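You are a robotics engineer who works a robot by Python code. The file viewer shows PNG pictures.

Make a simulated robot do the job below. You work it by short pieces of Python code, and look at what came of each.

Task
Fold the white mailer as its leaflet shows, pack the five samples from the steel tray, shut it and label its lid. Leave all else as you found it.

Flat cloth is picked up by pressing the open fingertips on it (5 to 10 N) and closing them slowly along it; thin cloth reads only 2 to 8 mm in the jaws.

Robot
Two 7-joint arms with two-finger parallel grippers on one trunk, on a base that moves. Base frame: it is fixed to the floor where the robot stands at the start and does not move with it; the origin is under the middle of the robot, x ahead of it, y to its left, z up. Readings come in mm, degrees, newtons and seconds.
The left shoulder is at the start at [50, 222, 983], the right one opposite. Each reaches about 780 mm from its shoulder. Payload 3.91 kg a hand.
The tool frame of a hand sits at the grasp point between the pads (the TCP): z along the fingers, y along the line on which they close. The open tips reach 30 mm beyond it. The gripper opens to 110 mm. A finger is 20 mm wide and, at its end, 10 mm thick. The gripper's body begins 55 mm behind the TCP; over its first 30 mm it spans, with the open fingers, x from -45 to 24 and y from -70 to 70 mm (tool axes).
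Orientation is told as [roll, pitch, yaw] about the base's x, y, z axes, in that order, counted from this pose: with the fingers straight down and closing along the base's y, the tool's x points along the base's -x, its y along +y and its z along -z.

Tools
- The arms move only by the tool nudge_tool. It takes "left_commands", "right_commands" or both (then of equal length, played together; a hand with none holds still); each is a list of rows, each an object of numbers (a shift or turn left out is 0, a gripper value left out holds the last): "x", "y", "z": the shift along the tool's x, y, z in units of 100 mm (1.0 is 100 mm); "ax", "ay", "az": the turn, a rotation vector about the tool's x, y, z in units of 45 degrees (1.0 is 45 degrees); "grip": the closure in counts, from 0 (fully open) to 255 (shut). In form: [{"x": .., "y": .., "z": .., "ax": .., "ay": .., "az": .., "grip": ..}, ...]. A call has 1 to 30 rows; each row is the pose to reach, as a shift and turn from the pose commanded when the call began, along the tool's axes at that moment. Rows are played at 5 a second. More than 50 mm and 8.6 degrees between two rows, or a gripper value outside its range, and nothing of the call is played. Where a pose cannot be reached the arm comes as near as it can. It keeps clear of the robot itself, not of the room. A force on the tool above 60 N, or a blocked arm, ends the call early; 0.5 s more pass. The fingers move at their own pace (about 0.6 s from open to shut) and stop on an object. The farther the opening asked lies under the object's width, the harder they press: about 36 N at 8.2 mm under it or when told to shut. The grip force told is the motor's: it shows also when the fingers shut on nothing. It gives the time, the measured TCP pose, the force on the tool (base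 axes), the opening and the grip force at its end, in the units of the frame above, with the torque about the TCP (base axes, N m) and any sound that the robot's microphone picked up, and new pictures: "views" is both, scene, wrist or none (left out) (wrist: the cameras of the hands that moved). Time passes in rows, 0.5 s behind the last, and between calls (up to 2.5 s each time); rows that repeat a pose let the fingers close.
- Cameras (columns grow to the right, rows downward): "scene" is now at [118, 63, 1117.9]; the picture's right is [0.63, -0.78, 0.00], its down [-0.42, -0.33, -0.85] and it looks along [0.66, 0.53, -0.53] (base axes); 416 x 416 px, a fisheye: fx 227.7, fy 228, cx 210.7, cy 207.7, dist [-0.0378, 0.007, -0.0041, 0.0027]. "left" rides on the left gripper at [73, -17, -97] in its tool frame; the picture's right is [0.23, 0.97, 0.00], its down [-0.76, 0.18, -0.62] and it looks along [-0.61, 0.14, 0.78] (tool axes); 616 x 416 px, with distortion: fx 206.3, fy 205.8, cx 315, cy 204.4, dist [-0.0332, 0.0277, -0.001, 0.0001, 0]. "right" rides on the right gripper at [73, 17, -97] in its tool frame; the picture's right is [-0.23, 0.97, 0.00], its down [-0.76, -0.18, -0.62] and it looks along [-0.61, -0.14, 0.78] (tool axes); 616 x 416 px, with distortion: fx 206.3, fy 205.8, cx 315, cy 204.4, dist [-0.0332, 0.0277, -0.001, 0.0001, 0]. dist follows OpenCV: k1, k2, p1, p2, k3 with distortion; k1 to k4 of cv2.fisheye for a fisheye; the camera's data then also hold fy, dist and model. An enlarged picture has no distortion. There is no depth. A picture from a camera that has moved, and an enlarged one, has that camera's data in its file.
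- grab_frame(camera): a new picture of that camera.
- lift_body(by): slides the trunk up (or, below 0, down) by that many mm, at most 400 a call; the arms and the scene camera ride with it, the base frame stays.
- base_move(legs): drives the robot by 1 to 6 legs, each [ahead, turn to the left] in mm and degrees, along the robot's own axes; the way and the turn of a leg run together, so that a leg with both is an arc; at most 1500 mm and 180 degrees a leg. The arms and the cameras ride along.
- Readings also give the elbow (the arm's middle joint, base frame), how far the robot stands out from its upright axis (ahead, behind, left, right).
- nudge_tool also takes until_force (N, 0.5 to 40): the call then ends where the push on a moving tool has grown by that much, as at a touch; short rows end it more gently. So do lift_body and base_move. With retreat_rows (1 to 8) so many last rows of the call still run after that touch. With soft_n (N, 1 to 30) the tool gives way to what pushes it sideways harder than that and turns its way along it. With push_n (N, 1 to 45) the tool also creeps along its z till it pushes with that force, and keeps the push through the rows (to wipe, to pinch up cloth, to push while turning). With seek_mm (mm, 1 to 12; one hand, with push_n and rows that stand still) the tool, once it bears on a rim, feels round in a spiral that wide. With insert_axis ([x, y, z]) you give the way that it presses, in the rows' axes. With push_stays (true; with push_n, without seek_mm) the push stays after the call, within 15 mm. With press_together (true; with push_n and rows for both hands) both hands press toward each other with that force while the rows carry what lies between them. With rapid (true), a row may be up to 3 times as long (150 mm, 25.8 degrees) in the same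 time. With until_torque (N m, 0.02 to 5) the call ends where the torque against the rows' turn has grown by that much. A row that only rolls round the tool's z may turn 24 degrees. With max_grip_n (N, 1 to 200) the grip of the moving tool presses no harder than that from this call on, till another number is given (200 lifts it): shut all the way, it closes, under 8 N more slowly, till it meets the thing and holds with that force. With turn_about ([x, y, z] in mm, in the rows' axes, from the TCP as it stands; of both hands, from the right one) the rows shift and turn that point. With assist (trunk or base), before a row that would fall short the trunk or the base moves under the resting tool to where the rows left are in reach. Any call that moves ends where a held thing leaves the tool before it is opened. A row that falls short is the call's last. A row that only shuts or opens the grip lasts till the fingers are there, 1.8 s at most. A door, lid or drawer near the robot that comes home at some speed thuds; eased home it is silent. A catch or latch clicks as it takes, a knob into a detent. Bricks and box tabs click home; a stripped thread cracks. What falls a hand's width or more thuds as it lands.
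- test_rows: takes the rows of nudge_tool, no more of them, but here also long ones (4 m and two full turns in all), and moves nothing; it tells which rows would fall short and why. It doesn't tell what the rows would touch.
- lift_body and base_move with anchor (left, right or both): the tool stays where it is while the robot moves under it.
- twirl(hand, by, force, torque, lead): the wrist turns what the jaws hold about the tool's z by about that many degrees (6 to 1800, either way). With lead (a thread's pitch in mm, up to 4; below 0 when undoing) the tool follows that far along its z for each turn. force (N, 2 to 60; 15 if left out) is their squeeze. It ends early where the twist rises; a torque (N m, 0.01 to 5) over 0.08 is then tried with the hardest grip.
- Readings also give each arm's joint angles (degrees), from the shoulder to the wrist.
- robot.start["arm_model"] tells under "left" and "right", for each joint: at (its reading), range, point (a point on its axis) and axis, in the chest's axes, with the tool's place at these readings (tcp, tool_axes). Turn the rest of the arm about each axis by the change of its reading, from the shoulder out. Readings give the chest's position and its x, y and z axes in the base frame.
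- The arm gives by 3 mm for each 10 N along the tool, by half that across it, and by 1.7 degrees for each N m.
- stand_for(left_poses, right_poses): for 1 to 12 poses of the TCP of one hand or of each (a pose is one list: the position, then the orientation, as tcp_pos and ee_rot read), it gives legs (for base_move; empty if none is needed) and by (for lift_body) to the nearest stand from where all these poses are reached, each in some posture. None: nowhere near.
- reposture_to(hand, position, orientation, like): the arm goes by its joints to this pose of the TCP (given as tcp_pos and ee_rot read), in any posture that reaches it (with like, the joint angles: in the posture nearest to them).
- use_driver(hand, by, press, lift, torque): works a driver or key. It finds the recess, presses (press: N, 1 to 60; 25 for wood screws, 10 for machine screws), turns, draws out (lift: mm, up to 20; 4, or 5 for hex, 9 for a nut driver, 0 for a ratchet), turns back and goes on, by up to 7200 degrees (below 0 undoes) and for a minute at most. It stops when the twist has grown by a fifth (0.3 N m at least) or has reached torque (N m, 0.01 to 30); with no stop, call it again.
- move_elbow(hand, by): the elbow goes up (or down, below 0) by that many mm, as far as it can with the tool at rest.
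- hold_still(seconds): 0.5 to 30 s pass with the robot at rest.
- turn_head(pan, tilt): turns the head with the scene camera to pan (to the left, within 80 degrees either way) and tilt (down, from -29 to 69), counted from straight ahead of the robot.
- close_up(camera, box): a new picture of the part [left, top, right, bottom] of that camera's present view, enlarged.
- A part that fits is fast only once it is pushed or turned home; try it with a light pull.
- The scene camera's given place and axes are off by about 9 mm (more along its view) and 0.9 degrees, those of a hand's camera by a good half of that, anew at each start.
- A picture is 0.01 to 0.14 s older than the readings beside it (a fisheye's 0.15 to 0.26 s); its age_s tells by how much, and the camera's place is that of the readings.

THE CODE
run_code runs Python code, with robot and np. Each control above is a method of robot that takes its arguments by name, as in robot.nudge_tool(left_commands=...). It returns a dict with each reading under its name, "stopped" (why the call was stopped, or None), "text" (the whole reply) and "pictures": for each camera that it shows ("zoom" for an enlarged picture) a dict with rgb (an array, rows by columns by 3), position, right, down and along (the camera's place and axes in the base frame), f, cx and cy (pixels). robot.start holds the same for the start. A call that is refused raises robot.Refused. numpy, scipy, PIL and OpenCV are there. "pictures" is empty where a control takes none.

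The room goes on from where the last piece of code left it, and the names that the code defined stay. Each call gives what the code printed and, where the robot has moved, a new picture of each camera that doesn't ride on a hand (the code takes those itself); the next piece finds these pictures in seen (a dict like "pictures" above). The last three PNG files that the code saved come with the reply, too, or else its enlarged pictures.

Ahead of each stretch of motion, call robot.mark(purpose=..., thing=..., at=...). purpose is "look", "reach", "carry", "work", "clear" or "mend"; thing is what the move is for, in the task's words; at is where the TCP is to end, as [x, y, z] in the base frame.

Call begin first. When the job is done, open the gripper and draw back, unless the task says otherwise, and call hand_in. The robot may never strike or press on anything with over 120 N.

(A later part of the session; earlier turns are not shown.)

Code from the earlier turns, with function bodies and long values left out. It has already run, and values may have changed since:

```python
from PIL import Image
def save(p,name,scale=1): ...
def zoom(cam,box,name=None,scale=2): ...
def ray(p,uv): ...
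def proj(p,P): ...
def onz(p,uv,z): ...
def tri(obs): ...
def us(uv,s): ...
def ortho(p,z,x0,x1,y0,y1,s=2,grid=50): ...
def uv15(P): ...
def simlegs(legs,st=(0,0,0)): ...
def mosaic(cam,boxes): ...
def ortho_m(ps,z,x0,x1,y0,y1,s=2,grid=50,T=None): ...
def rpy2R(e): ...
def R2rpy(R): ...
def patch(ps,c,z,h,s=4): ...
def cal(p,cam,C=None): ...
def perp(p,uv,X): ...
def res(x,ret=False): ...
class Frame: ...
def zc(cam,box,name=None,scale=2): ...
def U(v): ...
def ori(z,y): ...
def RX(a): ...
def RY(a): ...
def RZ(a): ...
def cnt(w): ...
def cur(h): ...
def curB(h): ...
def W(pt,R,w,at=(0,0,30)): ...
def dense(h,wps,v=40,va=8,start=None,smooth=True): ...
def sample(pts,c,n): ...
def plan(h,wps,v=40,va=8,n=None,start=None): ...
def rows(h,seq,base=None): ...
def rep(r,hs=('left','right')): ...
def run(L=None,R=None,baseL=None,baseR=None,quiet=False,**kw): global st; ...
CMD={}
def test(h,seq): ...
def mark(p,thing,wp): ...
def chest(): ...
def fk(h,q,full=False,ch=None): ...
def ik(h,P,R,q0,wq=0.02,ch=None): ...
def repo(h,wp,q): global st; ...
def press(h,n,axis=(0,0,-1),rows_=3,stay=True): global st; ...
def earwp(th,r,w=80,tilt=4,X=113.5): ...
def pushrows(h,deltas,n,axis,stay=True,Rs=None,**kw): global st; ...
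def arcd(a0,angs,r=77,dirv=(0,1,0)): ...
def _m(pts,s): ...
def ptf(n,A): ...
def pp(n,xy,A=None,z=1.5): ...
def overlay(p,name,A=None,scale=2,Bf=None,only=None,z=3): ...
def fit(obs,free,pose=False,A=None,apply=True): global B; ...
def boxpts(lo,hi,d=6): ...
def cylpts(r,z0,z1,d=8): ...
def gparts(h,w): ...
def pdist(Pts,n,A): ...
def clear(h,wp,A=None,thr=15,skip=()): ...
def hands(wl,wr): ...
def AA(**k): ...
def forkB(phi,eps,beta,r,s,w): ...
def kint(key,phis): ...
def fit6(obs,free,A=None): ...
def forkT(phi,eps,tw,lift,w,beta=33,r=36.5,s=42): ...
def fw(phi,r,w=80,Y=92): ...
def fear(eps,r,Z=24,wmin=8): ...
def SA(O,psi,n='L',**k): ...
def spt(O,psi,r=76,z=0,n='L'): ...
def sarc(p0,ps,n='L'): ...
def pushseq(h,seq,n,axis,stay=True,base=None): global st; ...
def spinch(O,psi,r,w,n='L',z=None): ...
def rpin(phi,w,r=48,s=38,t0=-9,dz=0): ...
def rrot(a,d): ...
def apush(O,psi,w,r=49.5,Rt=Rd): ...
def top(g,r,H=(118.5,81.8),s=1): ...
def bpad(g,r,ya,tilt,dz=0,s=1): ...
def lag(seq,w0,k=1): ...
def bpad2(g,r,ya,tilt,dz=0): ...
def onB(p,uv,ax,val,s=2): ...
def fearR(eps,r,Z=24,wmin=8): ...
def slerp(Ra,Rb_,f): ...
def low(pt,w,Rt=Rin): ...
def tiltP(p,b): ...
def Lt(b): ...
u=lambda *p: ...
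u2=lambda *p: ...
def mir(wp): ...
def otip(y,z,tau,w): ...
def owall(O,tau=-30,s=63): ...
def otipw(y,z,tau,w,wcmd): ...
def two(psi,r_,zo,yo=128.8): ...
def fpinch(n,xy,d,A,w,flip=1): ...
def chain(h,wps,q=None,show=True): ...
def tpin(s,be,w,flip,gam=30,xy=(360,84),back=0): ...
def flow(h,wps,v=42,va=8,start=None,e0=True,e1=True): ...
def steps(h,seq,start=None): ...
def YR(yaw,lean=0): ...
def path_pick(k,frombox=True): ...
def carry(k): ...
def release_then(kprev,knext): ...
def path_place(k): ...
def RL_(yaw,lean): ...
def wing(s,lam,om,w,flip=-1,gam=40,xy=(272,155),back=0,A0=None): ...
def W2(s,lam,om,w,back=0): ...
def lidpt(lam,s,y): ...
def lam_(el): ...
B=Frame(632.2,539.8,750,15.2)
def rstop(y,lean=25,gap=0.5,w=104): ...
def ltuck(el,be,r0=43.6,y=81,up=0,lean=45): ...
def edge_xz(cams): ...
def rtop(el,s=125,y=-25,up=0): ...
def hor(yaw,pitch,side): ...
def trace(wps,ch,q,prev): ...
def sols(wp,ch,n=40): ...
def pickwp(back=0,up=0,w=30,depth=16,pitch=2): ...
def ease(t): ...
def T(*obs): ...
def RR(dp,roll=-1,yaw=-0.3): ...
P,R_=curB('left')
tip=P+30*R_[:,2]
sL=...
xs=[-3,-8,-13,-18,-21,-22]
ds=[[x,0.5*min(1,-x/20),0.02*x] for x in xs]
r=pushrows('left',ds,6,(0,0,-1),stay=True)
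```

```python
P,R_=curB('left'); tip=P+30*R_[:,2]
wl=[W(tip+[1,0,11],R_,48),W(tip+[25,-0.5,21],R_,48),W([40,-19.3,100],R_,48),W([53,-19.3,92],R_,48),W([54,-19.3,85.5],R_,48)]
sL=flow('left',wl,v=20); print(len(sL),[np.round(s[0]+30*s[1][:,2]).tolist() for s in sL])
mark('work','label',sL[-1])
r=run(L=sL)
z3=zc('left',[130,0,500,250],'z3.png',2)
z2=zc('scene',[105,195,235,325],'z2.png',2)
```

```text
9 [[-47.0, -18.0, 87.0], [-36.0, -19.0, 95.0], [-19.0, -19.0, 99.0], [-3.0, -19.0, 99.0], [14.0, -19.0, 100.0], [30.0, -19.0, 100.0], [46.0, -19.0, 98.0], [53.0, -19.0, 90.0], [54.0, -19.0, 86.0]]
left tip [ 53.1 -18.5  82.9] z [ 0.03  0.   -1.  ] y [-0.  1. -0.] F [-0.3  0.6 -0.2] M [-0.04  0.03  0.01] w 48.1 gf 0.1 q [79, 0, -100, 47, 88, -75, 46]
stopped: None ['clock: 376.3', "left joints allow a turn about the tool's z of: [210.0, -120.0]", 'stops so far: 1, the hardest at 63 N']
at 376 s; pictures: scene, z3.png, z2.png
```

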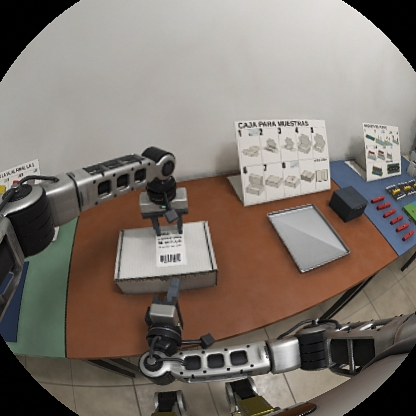

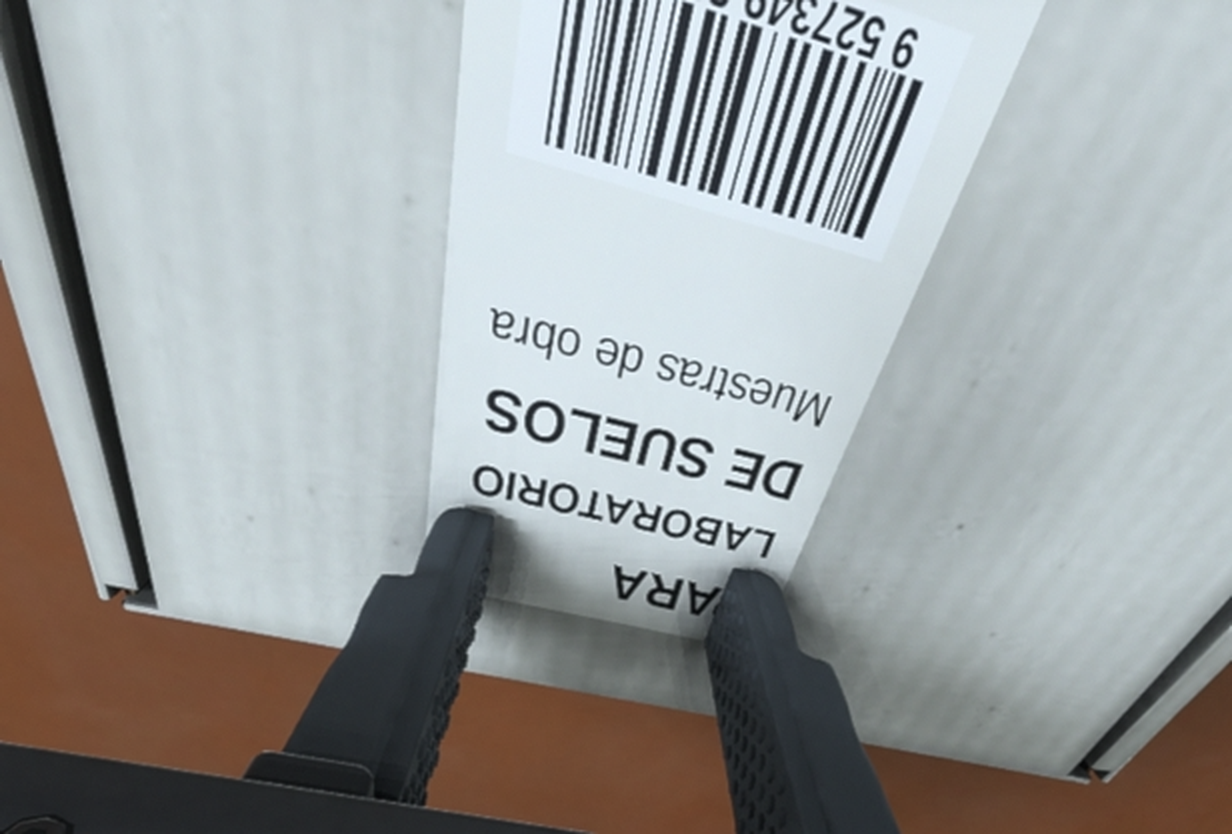

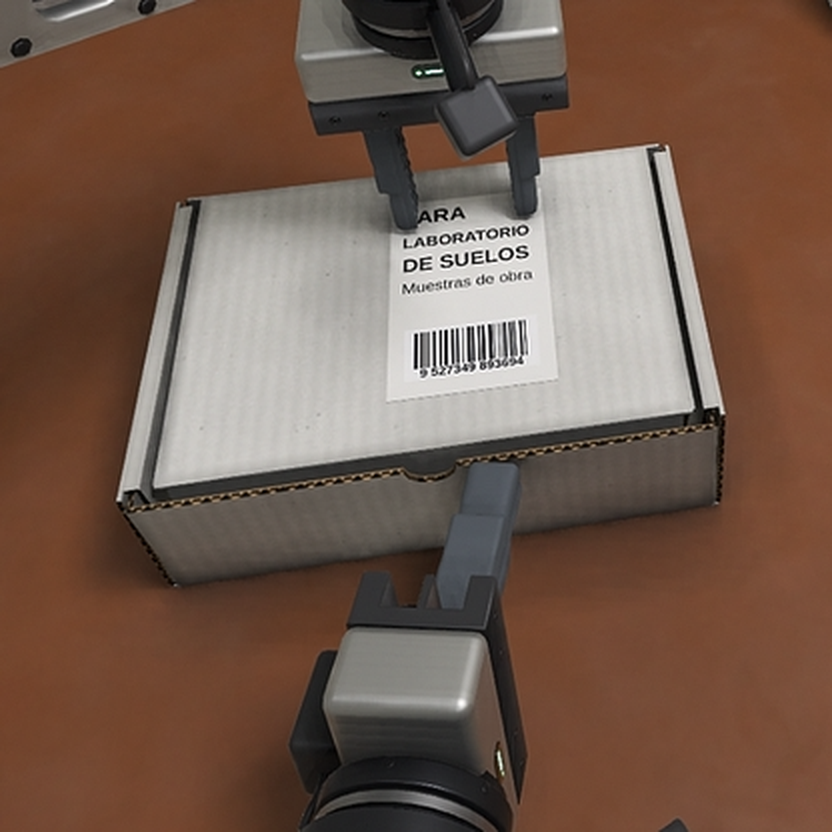

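```python
xs=[0,0,0,0,-3,-9,-17,-25,-33,-42,-51,-60,-69,-77,-84,-88,-90]
ds=[[x,-0.5*min(1,-x/20),0.025*x] for x in xs]
mark('work','label',W([-37,-19.3,78],R_,48))
r=pushrows('left',ds,7,(0,0,-1),stay=True); rep(r,['right'])
z3=zc('left',[130,0,500,250],'z3.png',2)
z2=zc('scene',[105,195,235,325],'z2.png',2)
```

```text
left tip [-35.7 -20.7  77.1] z [ 0.03  0.   -1.  ] y [-0.  1.  0.] F [ 3.8 -1.6  4.9] M [-0.   -0.07 -0.01] w 48.1 gf 0.0 q [80, 12, -102, 80, 80, -74, 68]
stopped: None ['clock: 380.2', "left joints allow a turn about the tool's z of: [240.0, -150.0]", 'stops so far: 1, the hardest at 63 N']
right tip [-92.1 -27.1  76.6] z [ 0.96 -0.21 -0.17] y [-0.17  0.   -0.99] F [-1.1 -0.  -0.1] M [-0.01 -0.04 -0.01] w 0.0 gf 26.5 q [21, 3, -86, 87, -58, -98, 4]
stopped: None ['clock: 380.2', "left joints allow a turn about the tool's z of: [240.0, -150.0]", 'stops so far: 1, the hardest at 63 N']
at 380 s; pictures: scene, z3.png, z2.png
```

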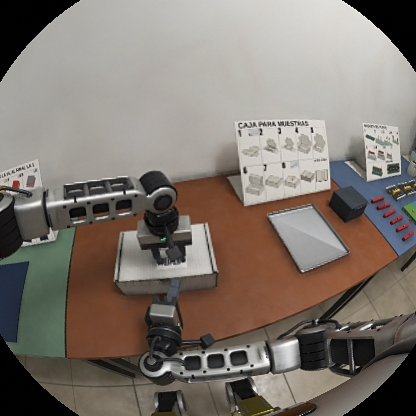

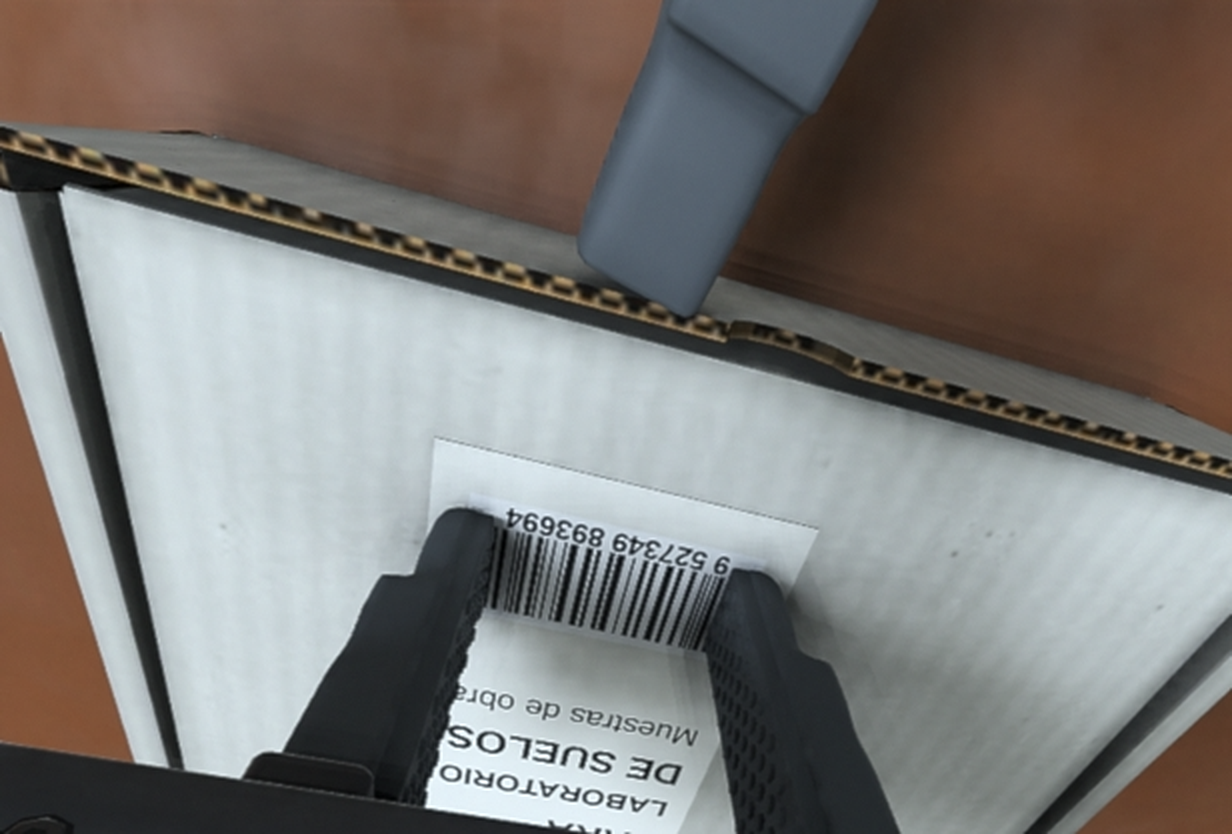

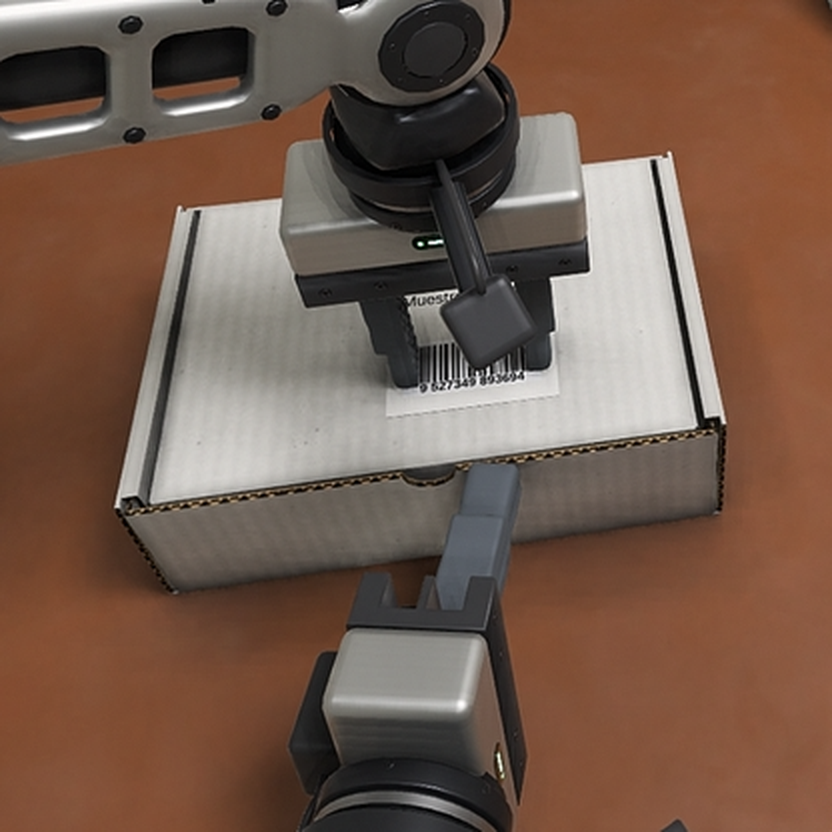

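```python
P,R_=curB('left'); tip=P+30*R_[:,2]
Pc,Rc=CMD['right']; tipc=Pc+30*Rc[:,2]
wl=[W(tip+[0,0,18],R_,48),W(tip+[5,12,65],R_,70),W([-10,150,215],YR(0,6),110)]
wr=[W(tipc+[-20,0,2],Rc,0),W(tipc+[-45,-30,30],Rc,40),W([-150,-230,170],hor(-6,10,-1),110)]
sL=flow('left',wl,v=32); sR=flow('right',wr,v=34,start=(Pc,Rc,0.))
print(len(sL),len(sR),steps('left',sL),steps('right',sR))
n=max(len(sL),len(sR)); sL+= [sL[-1]]*(n-len(sL)); sR+=[sR[-1]]*(n-len(sR))
print([round(hands(a,b)) for a,b in zip(sL,sR)])
print([clear('right',s,thr=10) for s in sR]); print([clear('left',s,thr=10) for s in sL])
test('left',sL); test('right',sR)
```

```text
11 11 (np.float64(31.3), np.float64(0.6)) (np.float64(30.0), np.float64(0.9))
[61, 79, 89, 97, 114, 138, 172, 214, 262, 302, 319]
[[], [], [], [], [], [], [], [], [], [], []]
[[], [], [], [], [], [], [], [], [], [], []]
left every row is in reach
right right hand would fall short: row 6, 7, 8, 9, 10, 11 (row 6: the arm would meet the robot's body; short by 9.0 mm and 0.0 degrees; no clear posture reaches the last pose from here; it does with the base -100.0 mm ahead and 0.0 to the left; it does with the tool turned by [-3.0, 10.0, -10.0] degrees about the base axes; with assist the robot looks for a place from which the rows are in reach)
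at 380 s; pictures: scene
```

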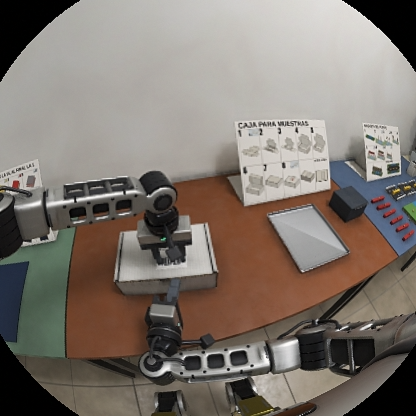

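```python
wr=[W(tipc+[-15,-1,4],Rc,0),W(tipc+[-18,-35,45],Rc,20),W([-95,-150,180],hor(-10,14,-1),80),W([-80,-270,205],hor(-6,18,-1),110)]
sR=flow('right',wr,v=34,start=(Pc,Rc,0.)); sL=flow('left',wl,v=30)
n=max(len(sL),len(sR)); sL+= [sL[-1]]*(n-len(sL)); sR+=[sR[-1]]*(n-len(sR))
print(n,steps('left',sL),steps('right',sR))
print([round(hands(a,b)) for a,b in zip(sL,sR)])
print([clear('right',s,thr=12) for s in sR]); print([clear('left',s,thr=10) for s in sL])
test('left',sL); test('right',sR)
```

```text
12 (np.float64(31.3), np.float64(0.6)) (np.float64(32.7), np.float64(1.4))
[61, 61, 63, 67, 81, 99, 137, 184, 233, 281, 309, 317]
[[], [], [], [], [], [], [], [], [], [], [], []]
[[], [], [], [], [], [], [], [], [], [], [], []]
left every row is in reach
right right hand would fall short: row 12 (row 12: joint 4 at its end (1 is at the shoulder); short by 9.0 mm and 0.0 degrees; the last pose is in reach with the trunk moved by 50.0 mm; with assist the robot looks for a place from which the rows are in reach)
at 380 s; pictures: scene
```

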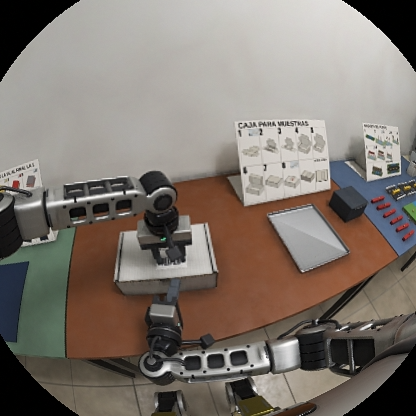

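```python
wr=[W(tipc+[-15,-1,4],Rc,0),W(tipc+[-18,-35,45],Rc,20),W([-88,-150,175],hor(-10,10,-1),80),W([-50,-265,195],hor(-6,10,-1),110)]
sR=flow('right',wr,v=34,start=(Pc,Rc,0.)); sL=flow('left',wl,v=30)
n=max(len(sL),len(sR)); sL+= [sL[-1]]*(n-len(sL)); sR+=[sR[-1]]*(n-len(sR))
cl=[clear('right',s,thr=12) for s in sR]; print(cl, min(hands(a,b) for a,b in zip(sL,sR)))
t=test('right',sR)
if 'every row is in reach' in t['text'] and not any(cl):
    mark('clear','mailer',sL[-1])
    r=run(L=sL,R=sR,baseR=CMD['right'])
    z2=zc('scene',[105,195,235,325],'z2.png',2)
    pl=cal(robot.grab_frame(camera='left')['pictures']['left'],'left'); save(pl,'l.png',2)
    pr=cal(robot.grab_frame(camera='right')['pictures']['right'],'right'); save(pr,'r.png',2)
```

```text
[[], [], [], [], [], [], [], [], [], [], [], []] 61.19577116190431
right every row is in reach
left tip [-10.  150.3 213.5] z [ 0.1 -0.  -1. ] y [ 0.  1. -0.] F [ 0.2 -0.2 -0.1] M [-0.   -0.02 -0.02] w 109.1 gf 0.1 q [93, 41, -94, 95, 88, -84, 51]
right tip [ -50.1 -264.4  196.8] z [ 0.98 -0.1  -0.18] y [-0.18  0.02 -0.98] F [ 0.7 -0.6 -0.6] M [ 0.01  0.01 -0.02] w 108.1 gf 0.0 q [16, 58, -63, 135, -42, -78, 1]
stopped: None ['clock: 383.1', "left joints allow a turn about the tool's z of: [220.0, -120.0]", "right joints allow a turn about the tool's z of: [240.0, -190.0]", 'stops so far: 1, the hardest at 63 N']
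at 383 s; pictures: scene, z2.png, l.png, r.png
```

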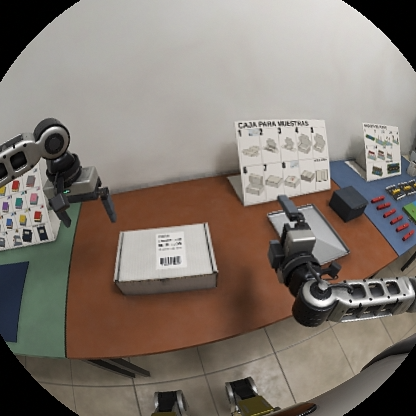

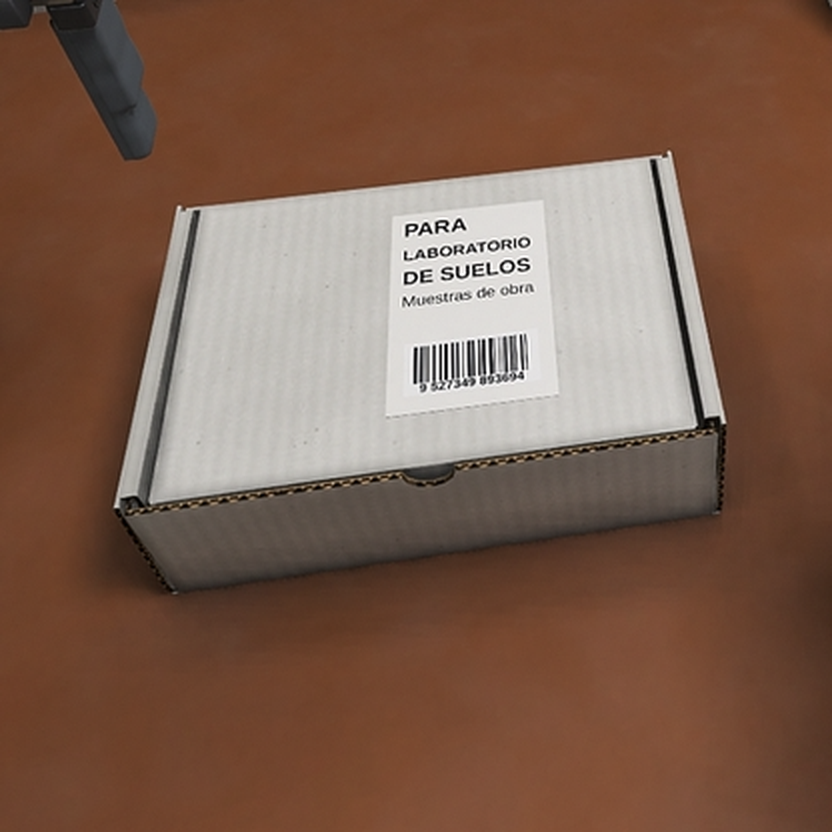

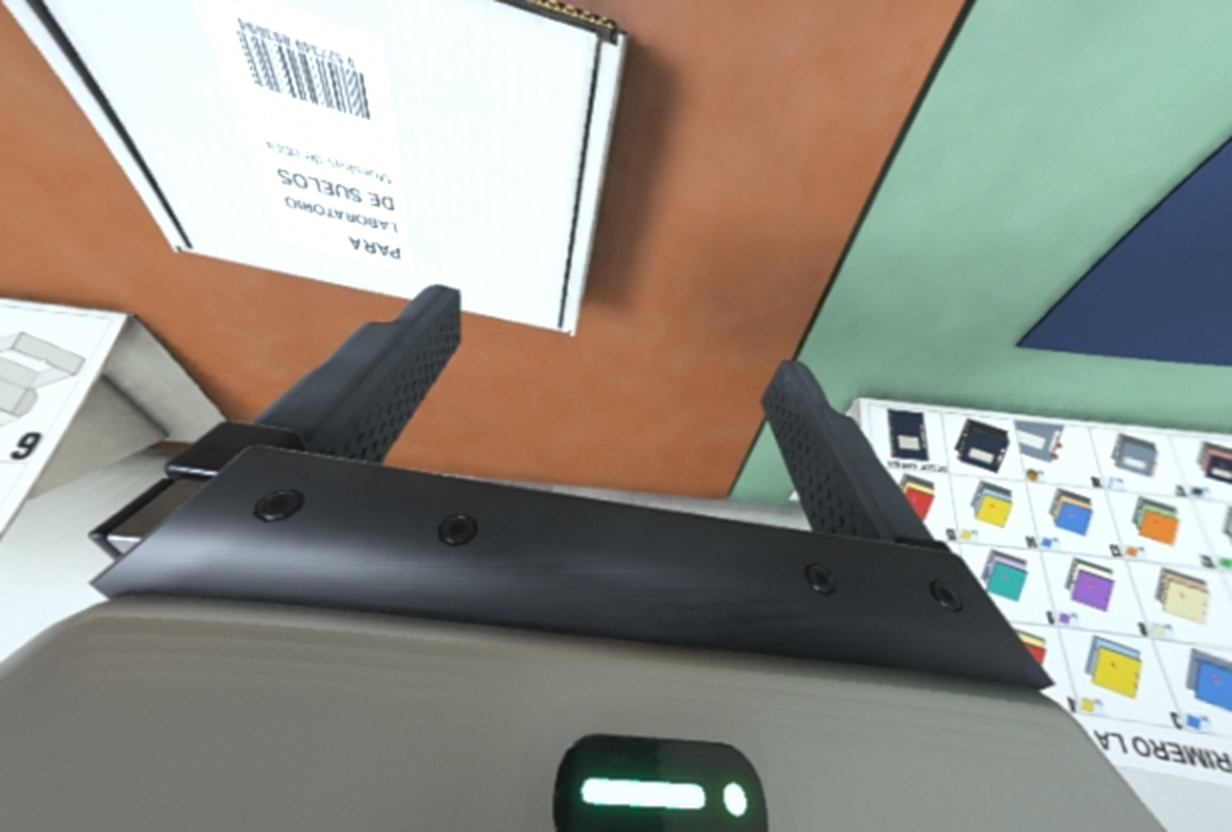

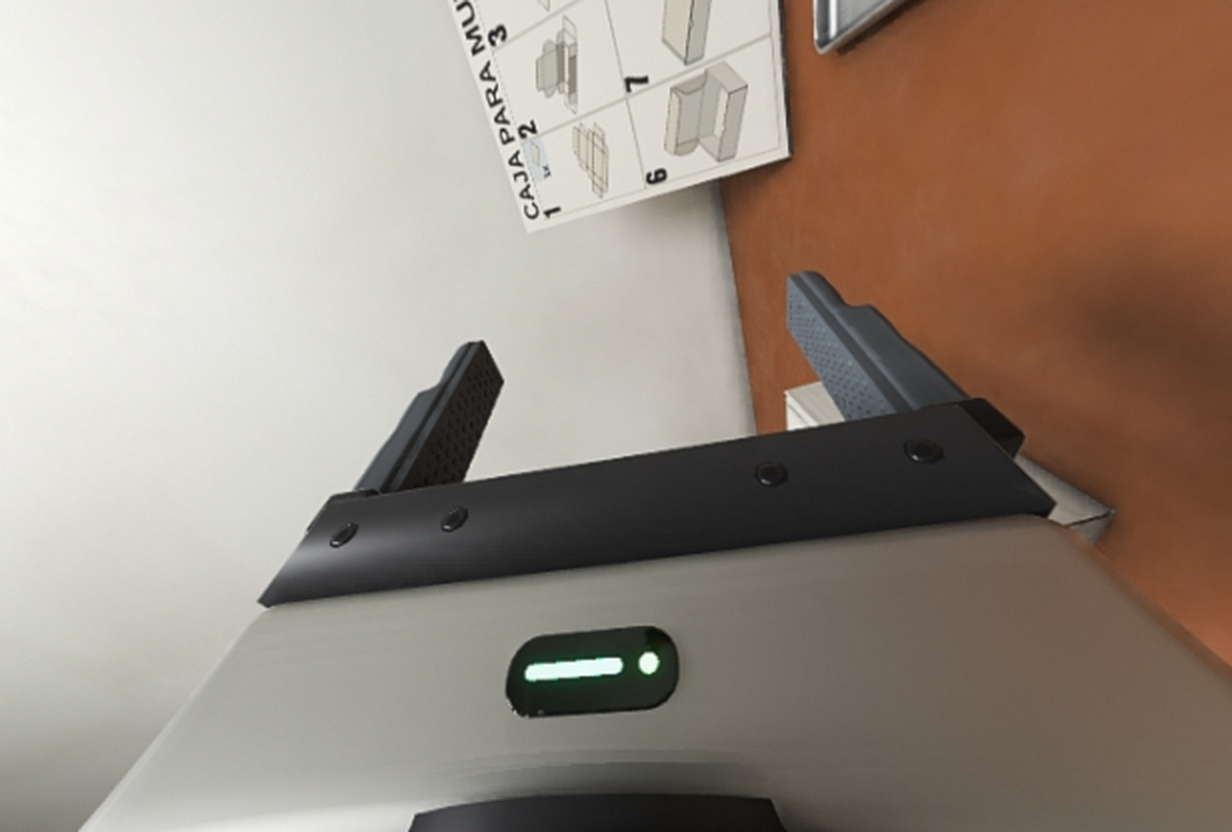

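```python
z2=zc('scene',[108,208,222,308],'z2.png',2)
im=ortho_m([z2],79,-110,110,-150,150,s=3,grid=50,T=B); Image.fromarray(im).save('o.png')
z5=zc('scene',[215,110,385,280],'z5.png',2)
zz=zc('scene',[105,195,235,325])
lab=[onB(zz,uv,2,z) for uv,z in (((393,215),80),((542,200),80),((386,417),77.3),((560,395),77.3))]
lid=[onB(zz,uv,2,z) for uv,z in (((200,211),80.5),((650,158),80.5),((151,504),76.5),((697,429),76.5))]
print(np.round(lab,1),np.round(lid,1)); print('label centre - lid centre',np.round(np.mean(lab,0)-np.mean(lid,0),1))
a=(lab[0]+lab[1]-lab[2]-lab[3]); b=(lid[0]+lid[1]-lid[2]-lid[3]); print('turn',np.degrees(np.arctan2(a[1],a[0])-np.arctan2(b[1],b[0])))
```

```text
[[ 56.   17.8  80. ]
 [ 54.6 -57.5  80. ]
 [-59.2  18.5  77.3]
 [-59.8 -57.7  77.3]] [[  73.1  114.5   80.5]
 [  75.1 -116.2   80.5]
 [ -85.2  113.5   76.5]
 [ -85.4 -115.3   76.5]]
label centre - lid centre [  3.5 -18.9   0.1]
turn -0.1624400351476396
at 383 s; pictures: z2.png, o.png, z5.png
```

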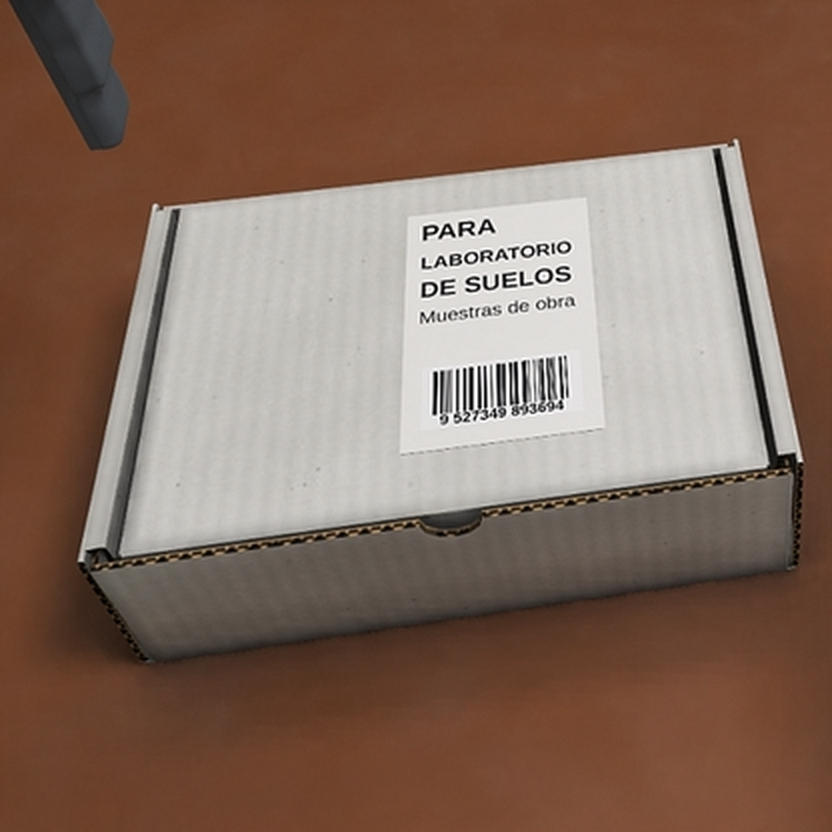

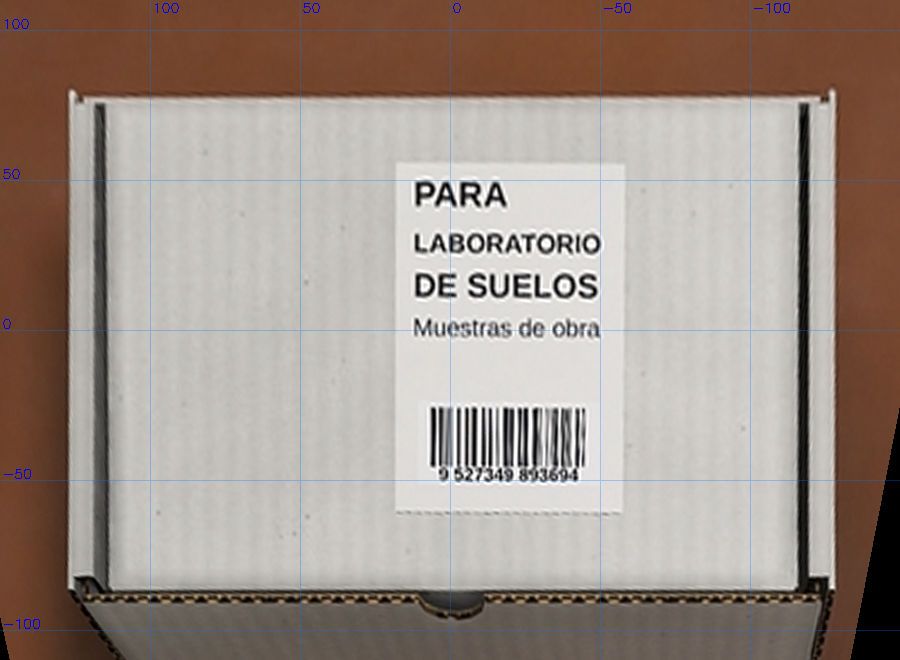

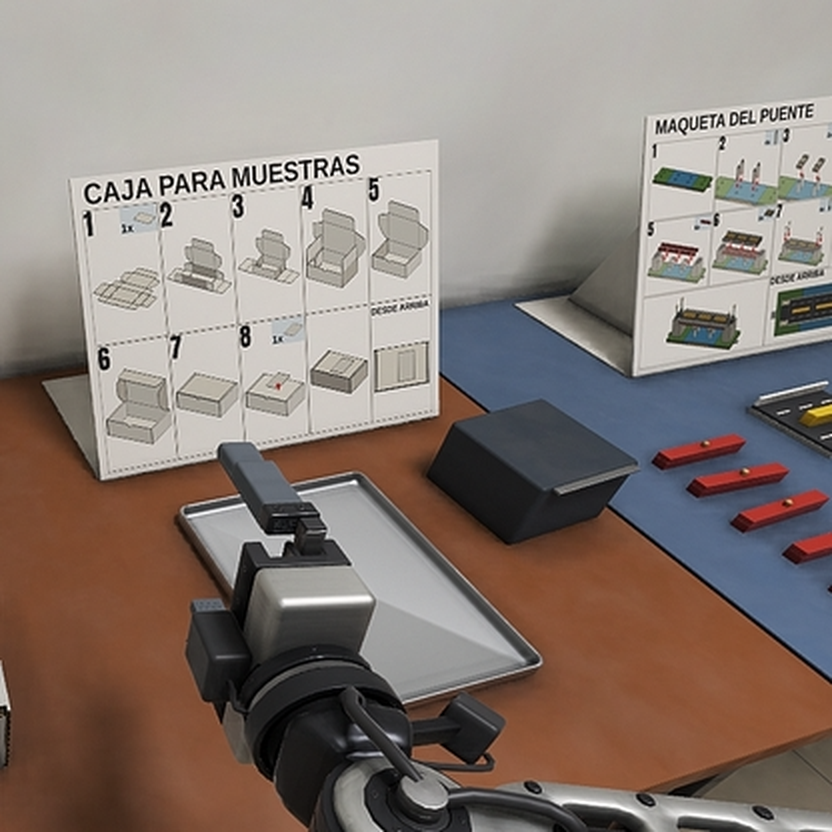

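Request:
hand_in()

```text
Handed in.
```

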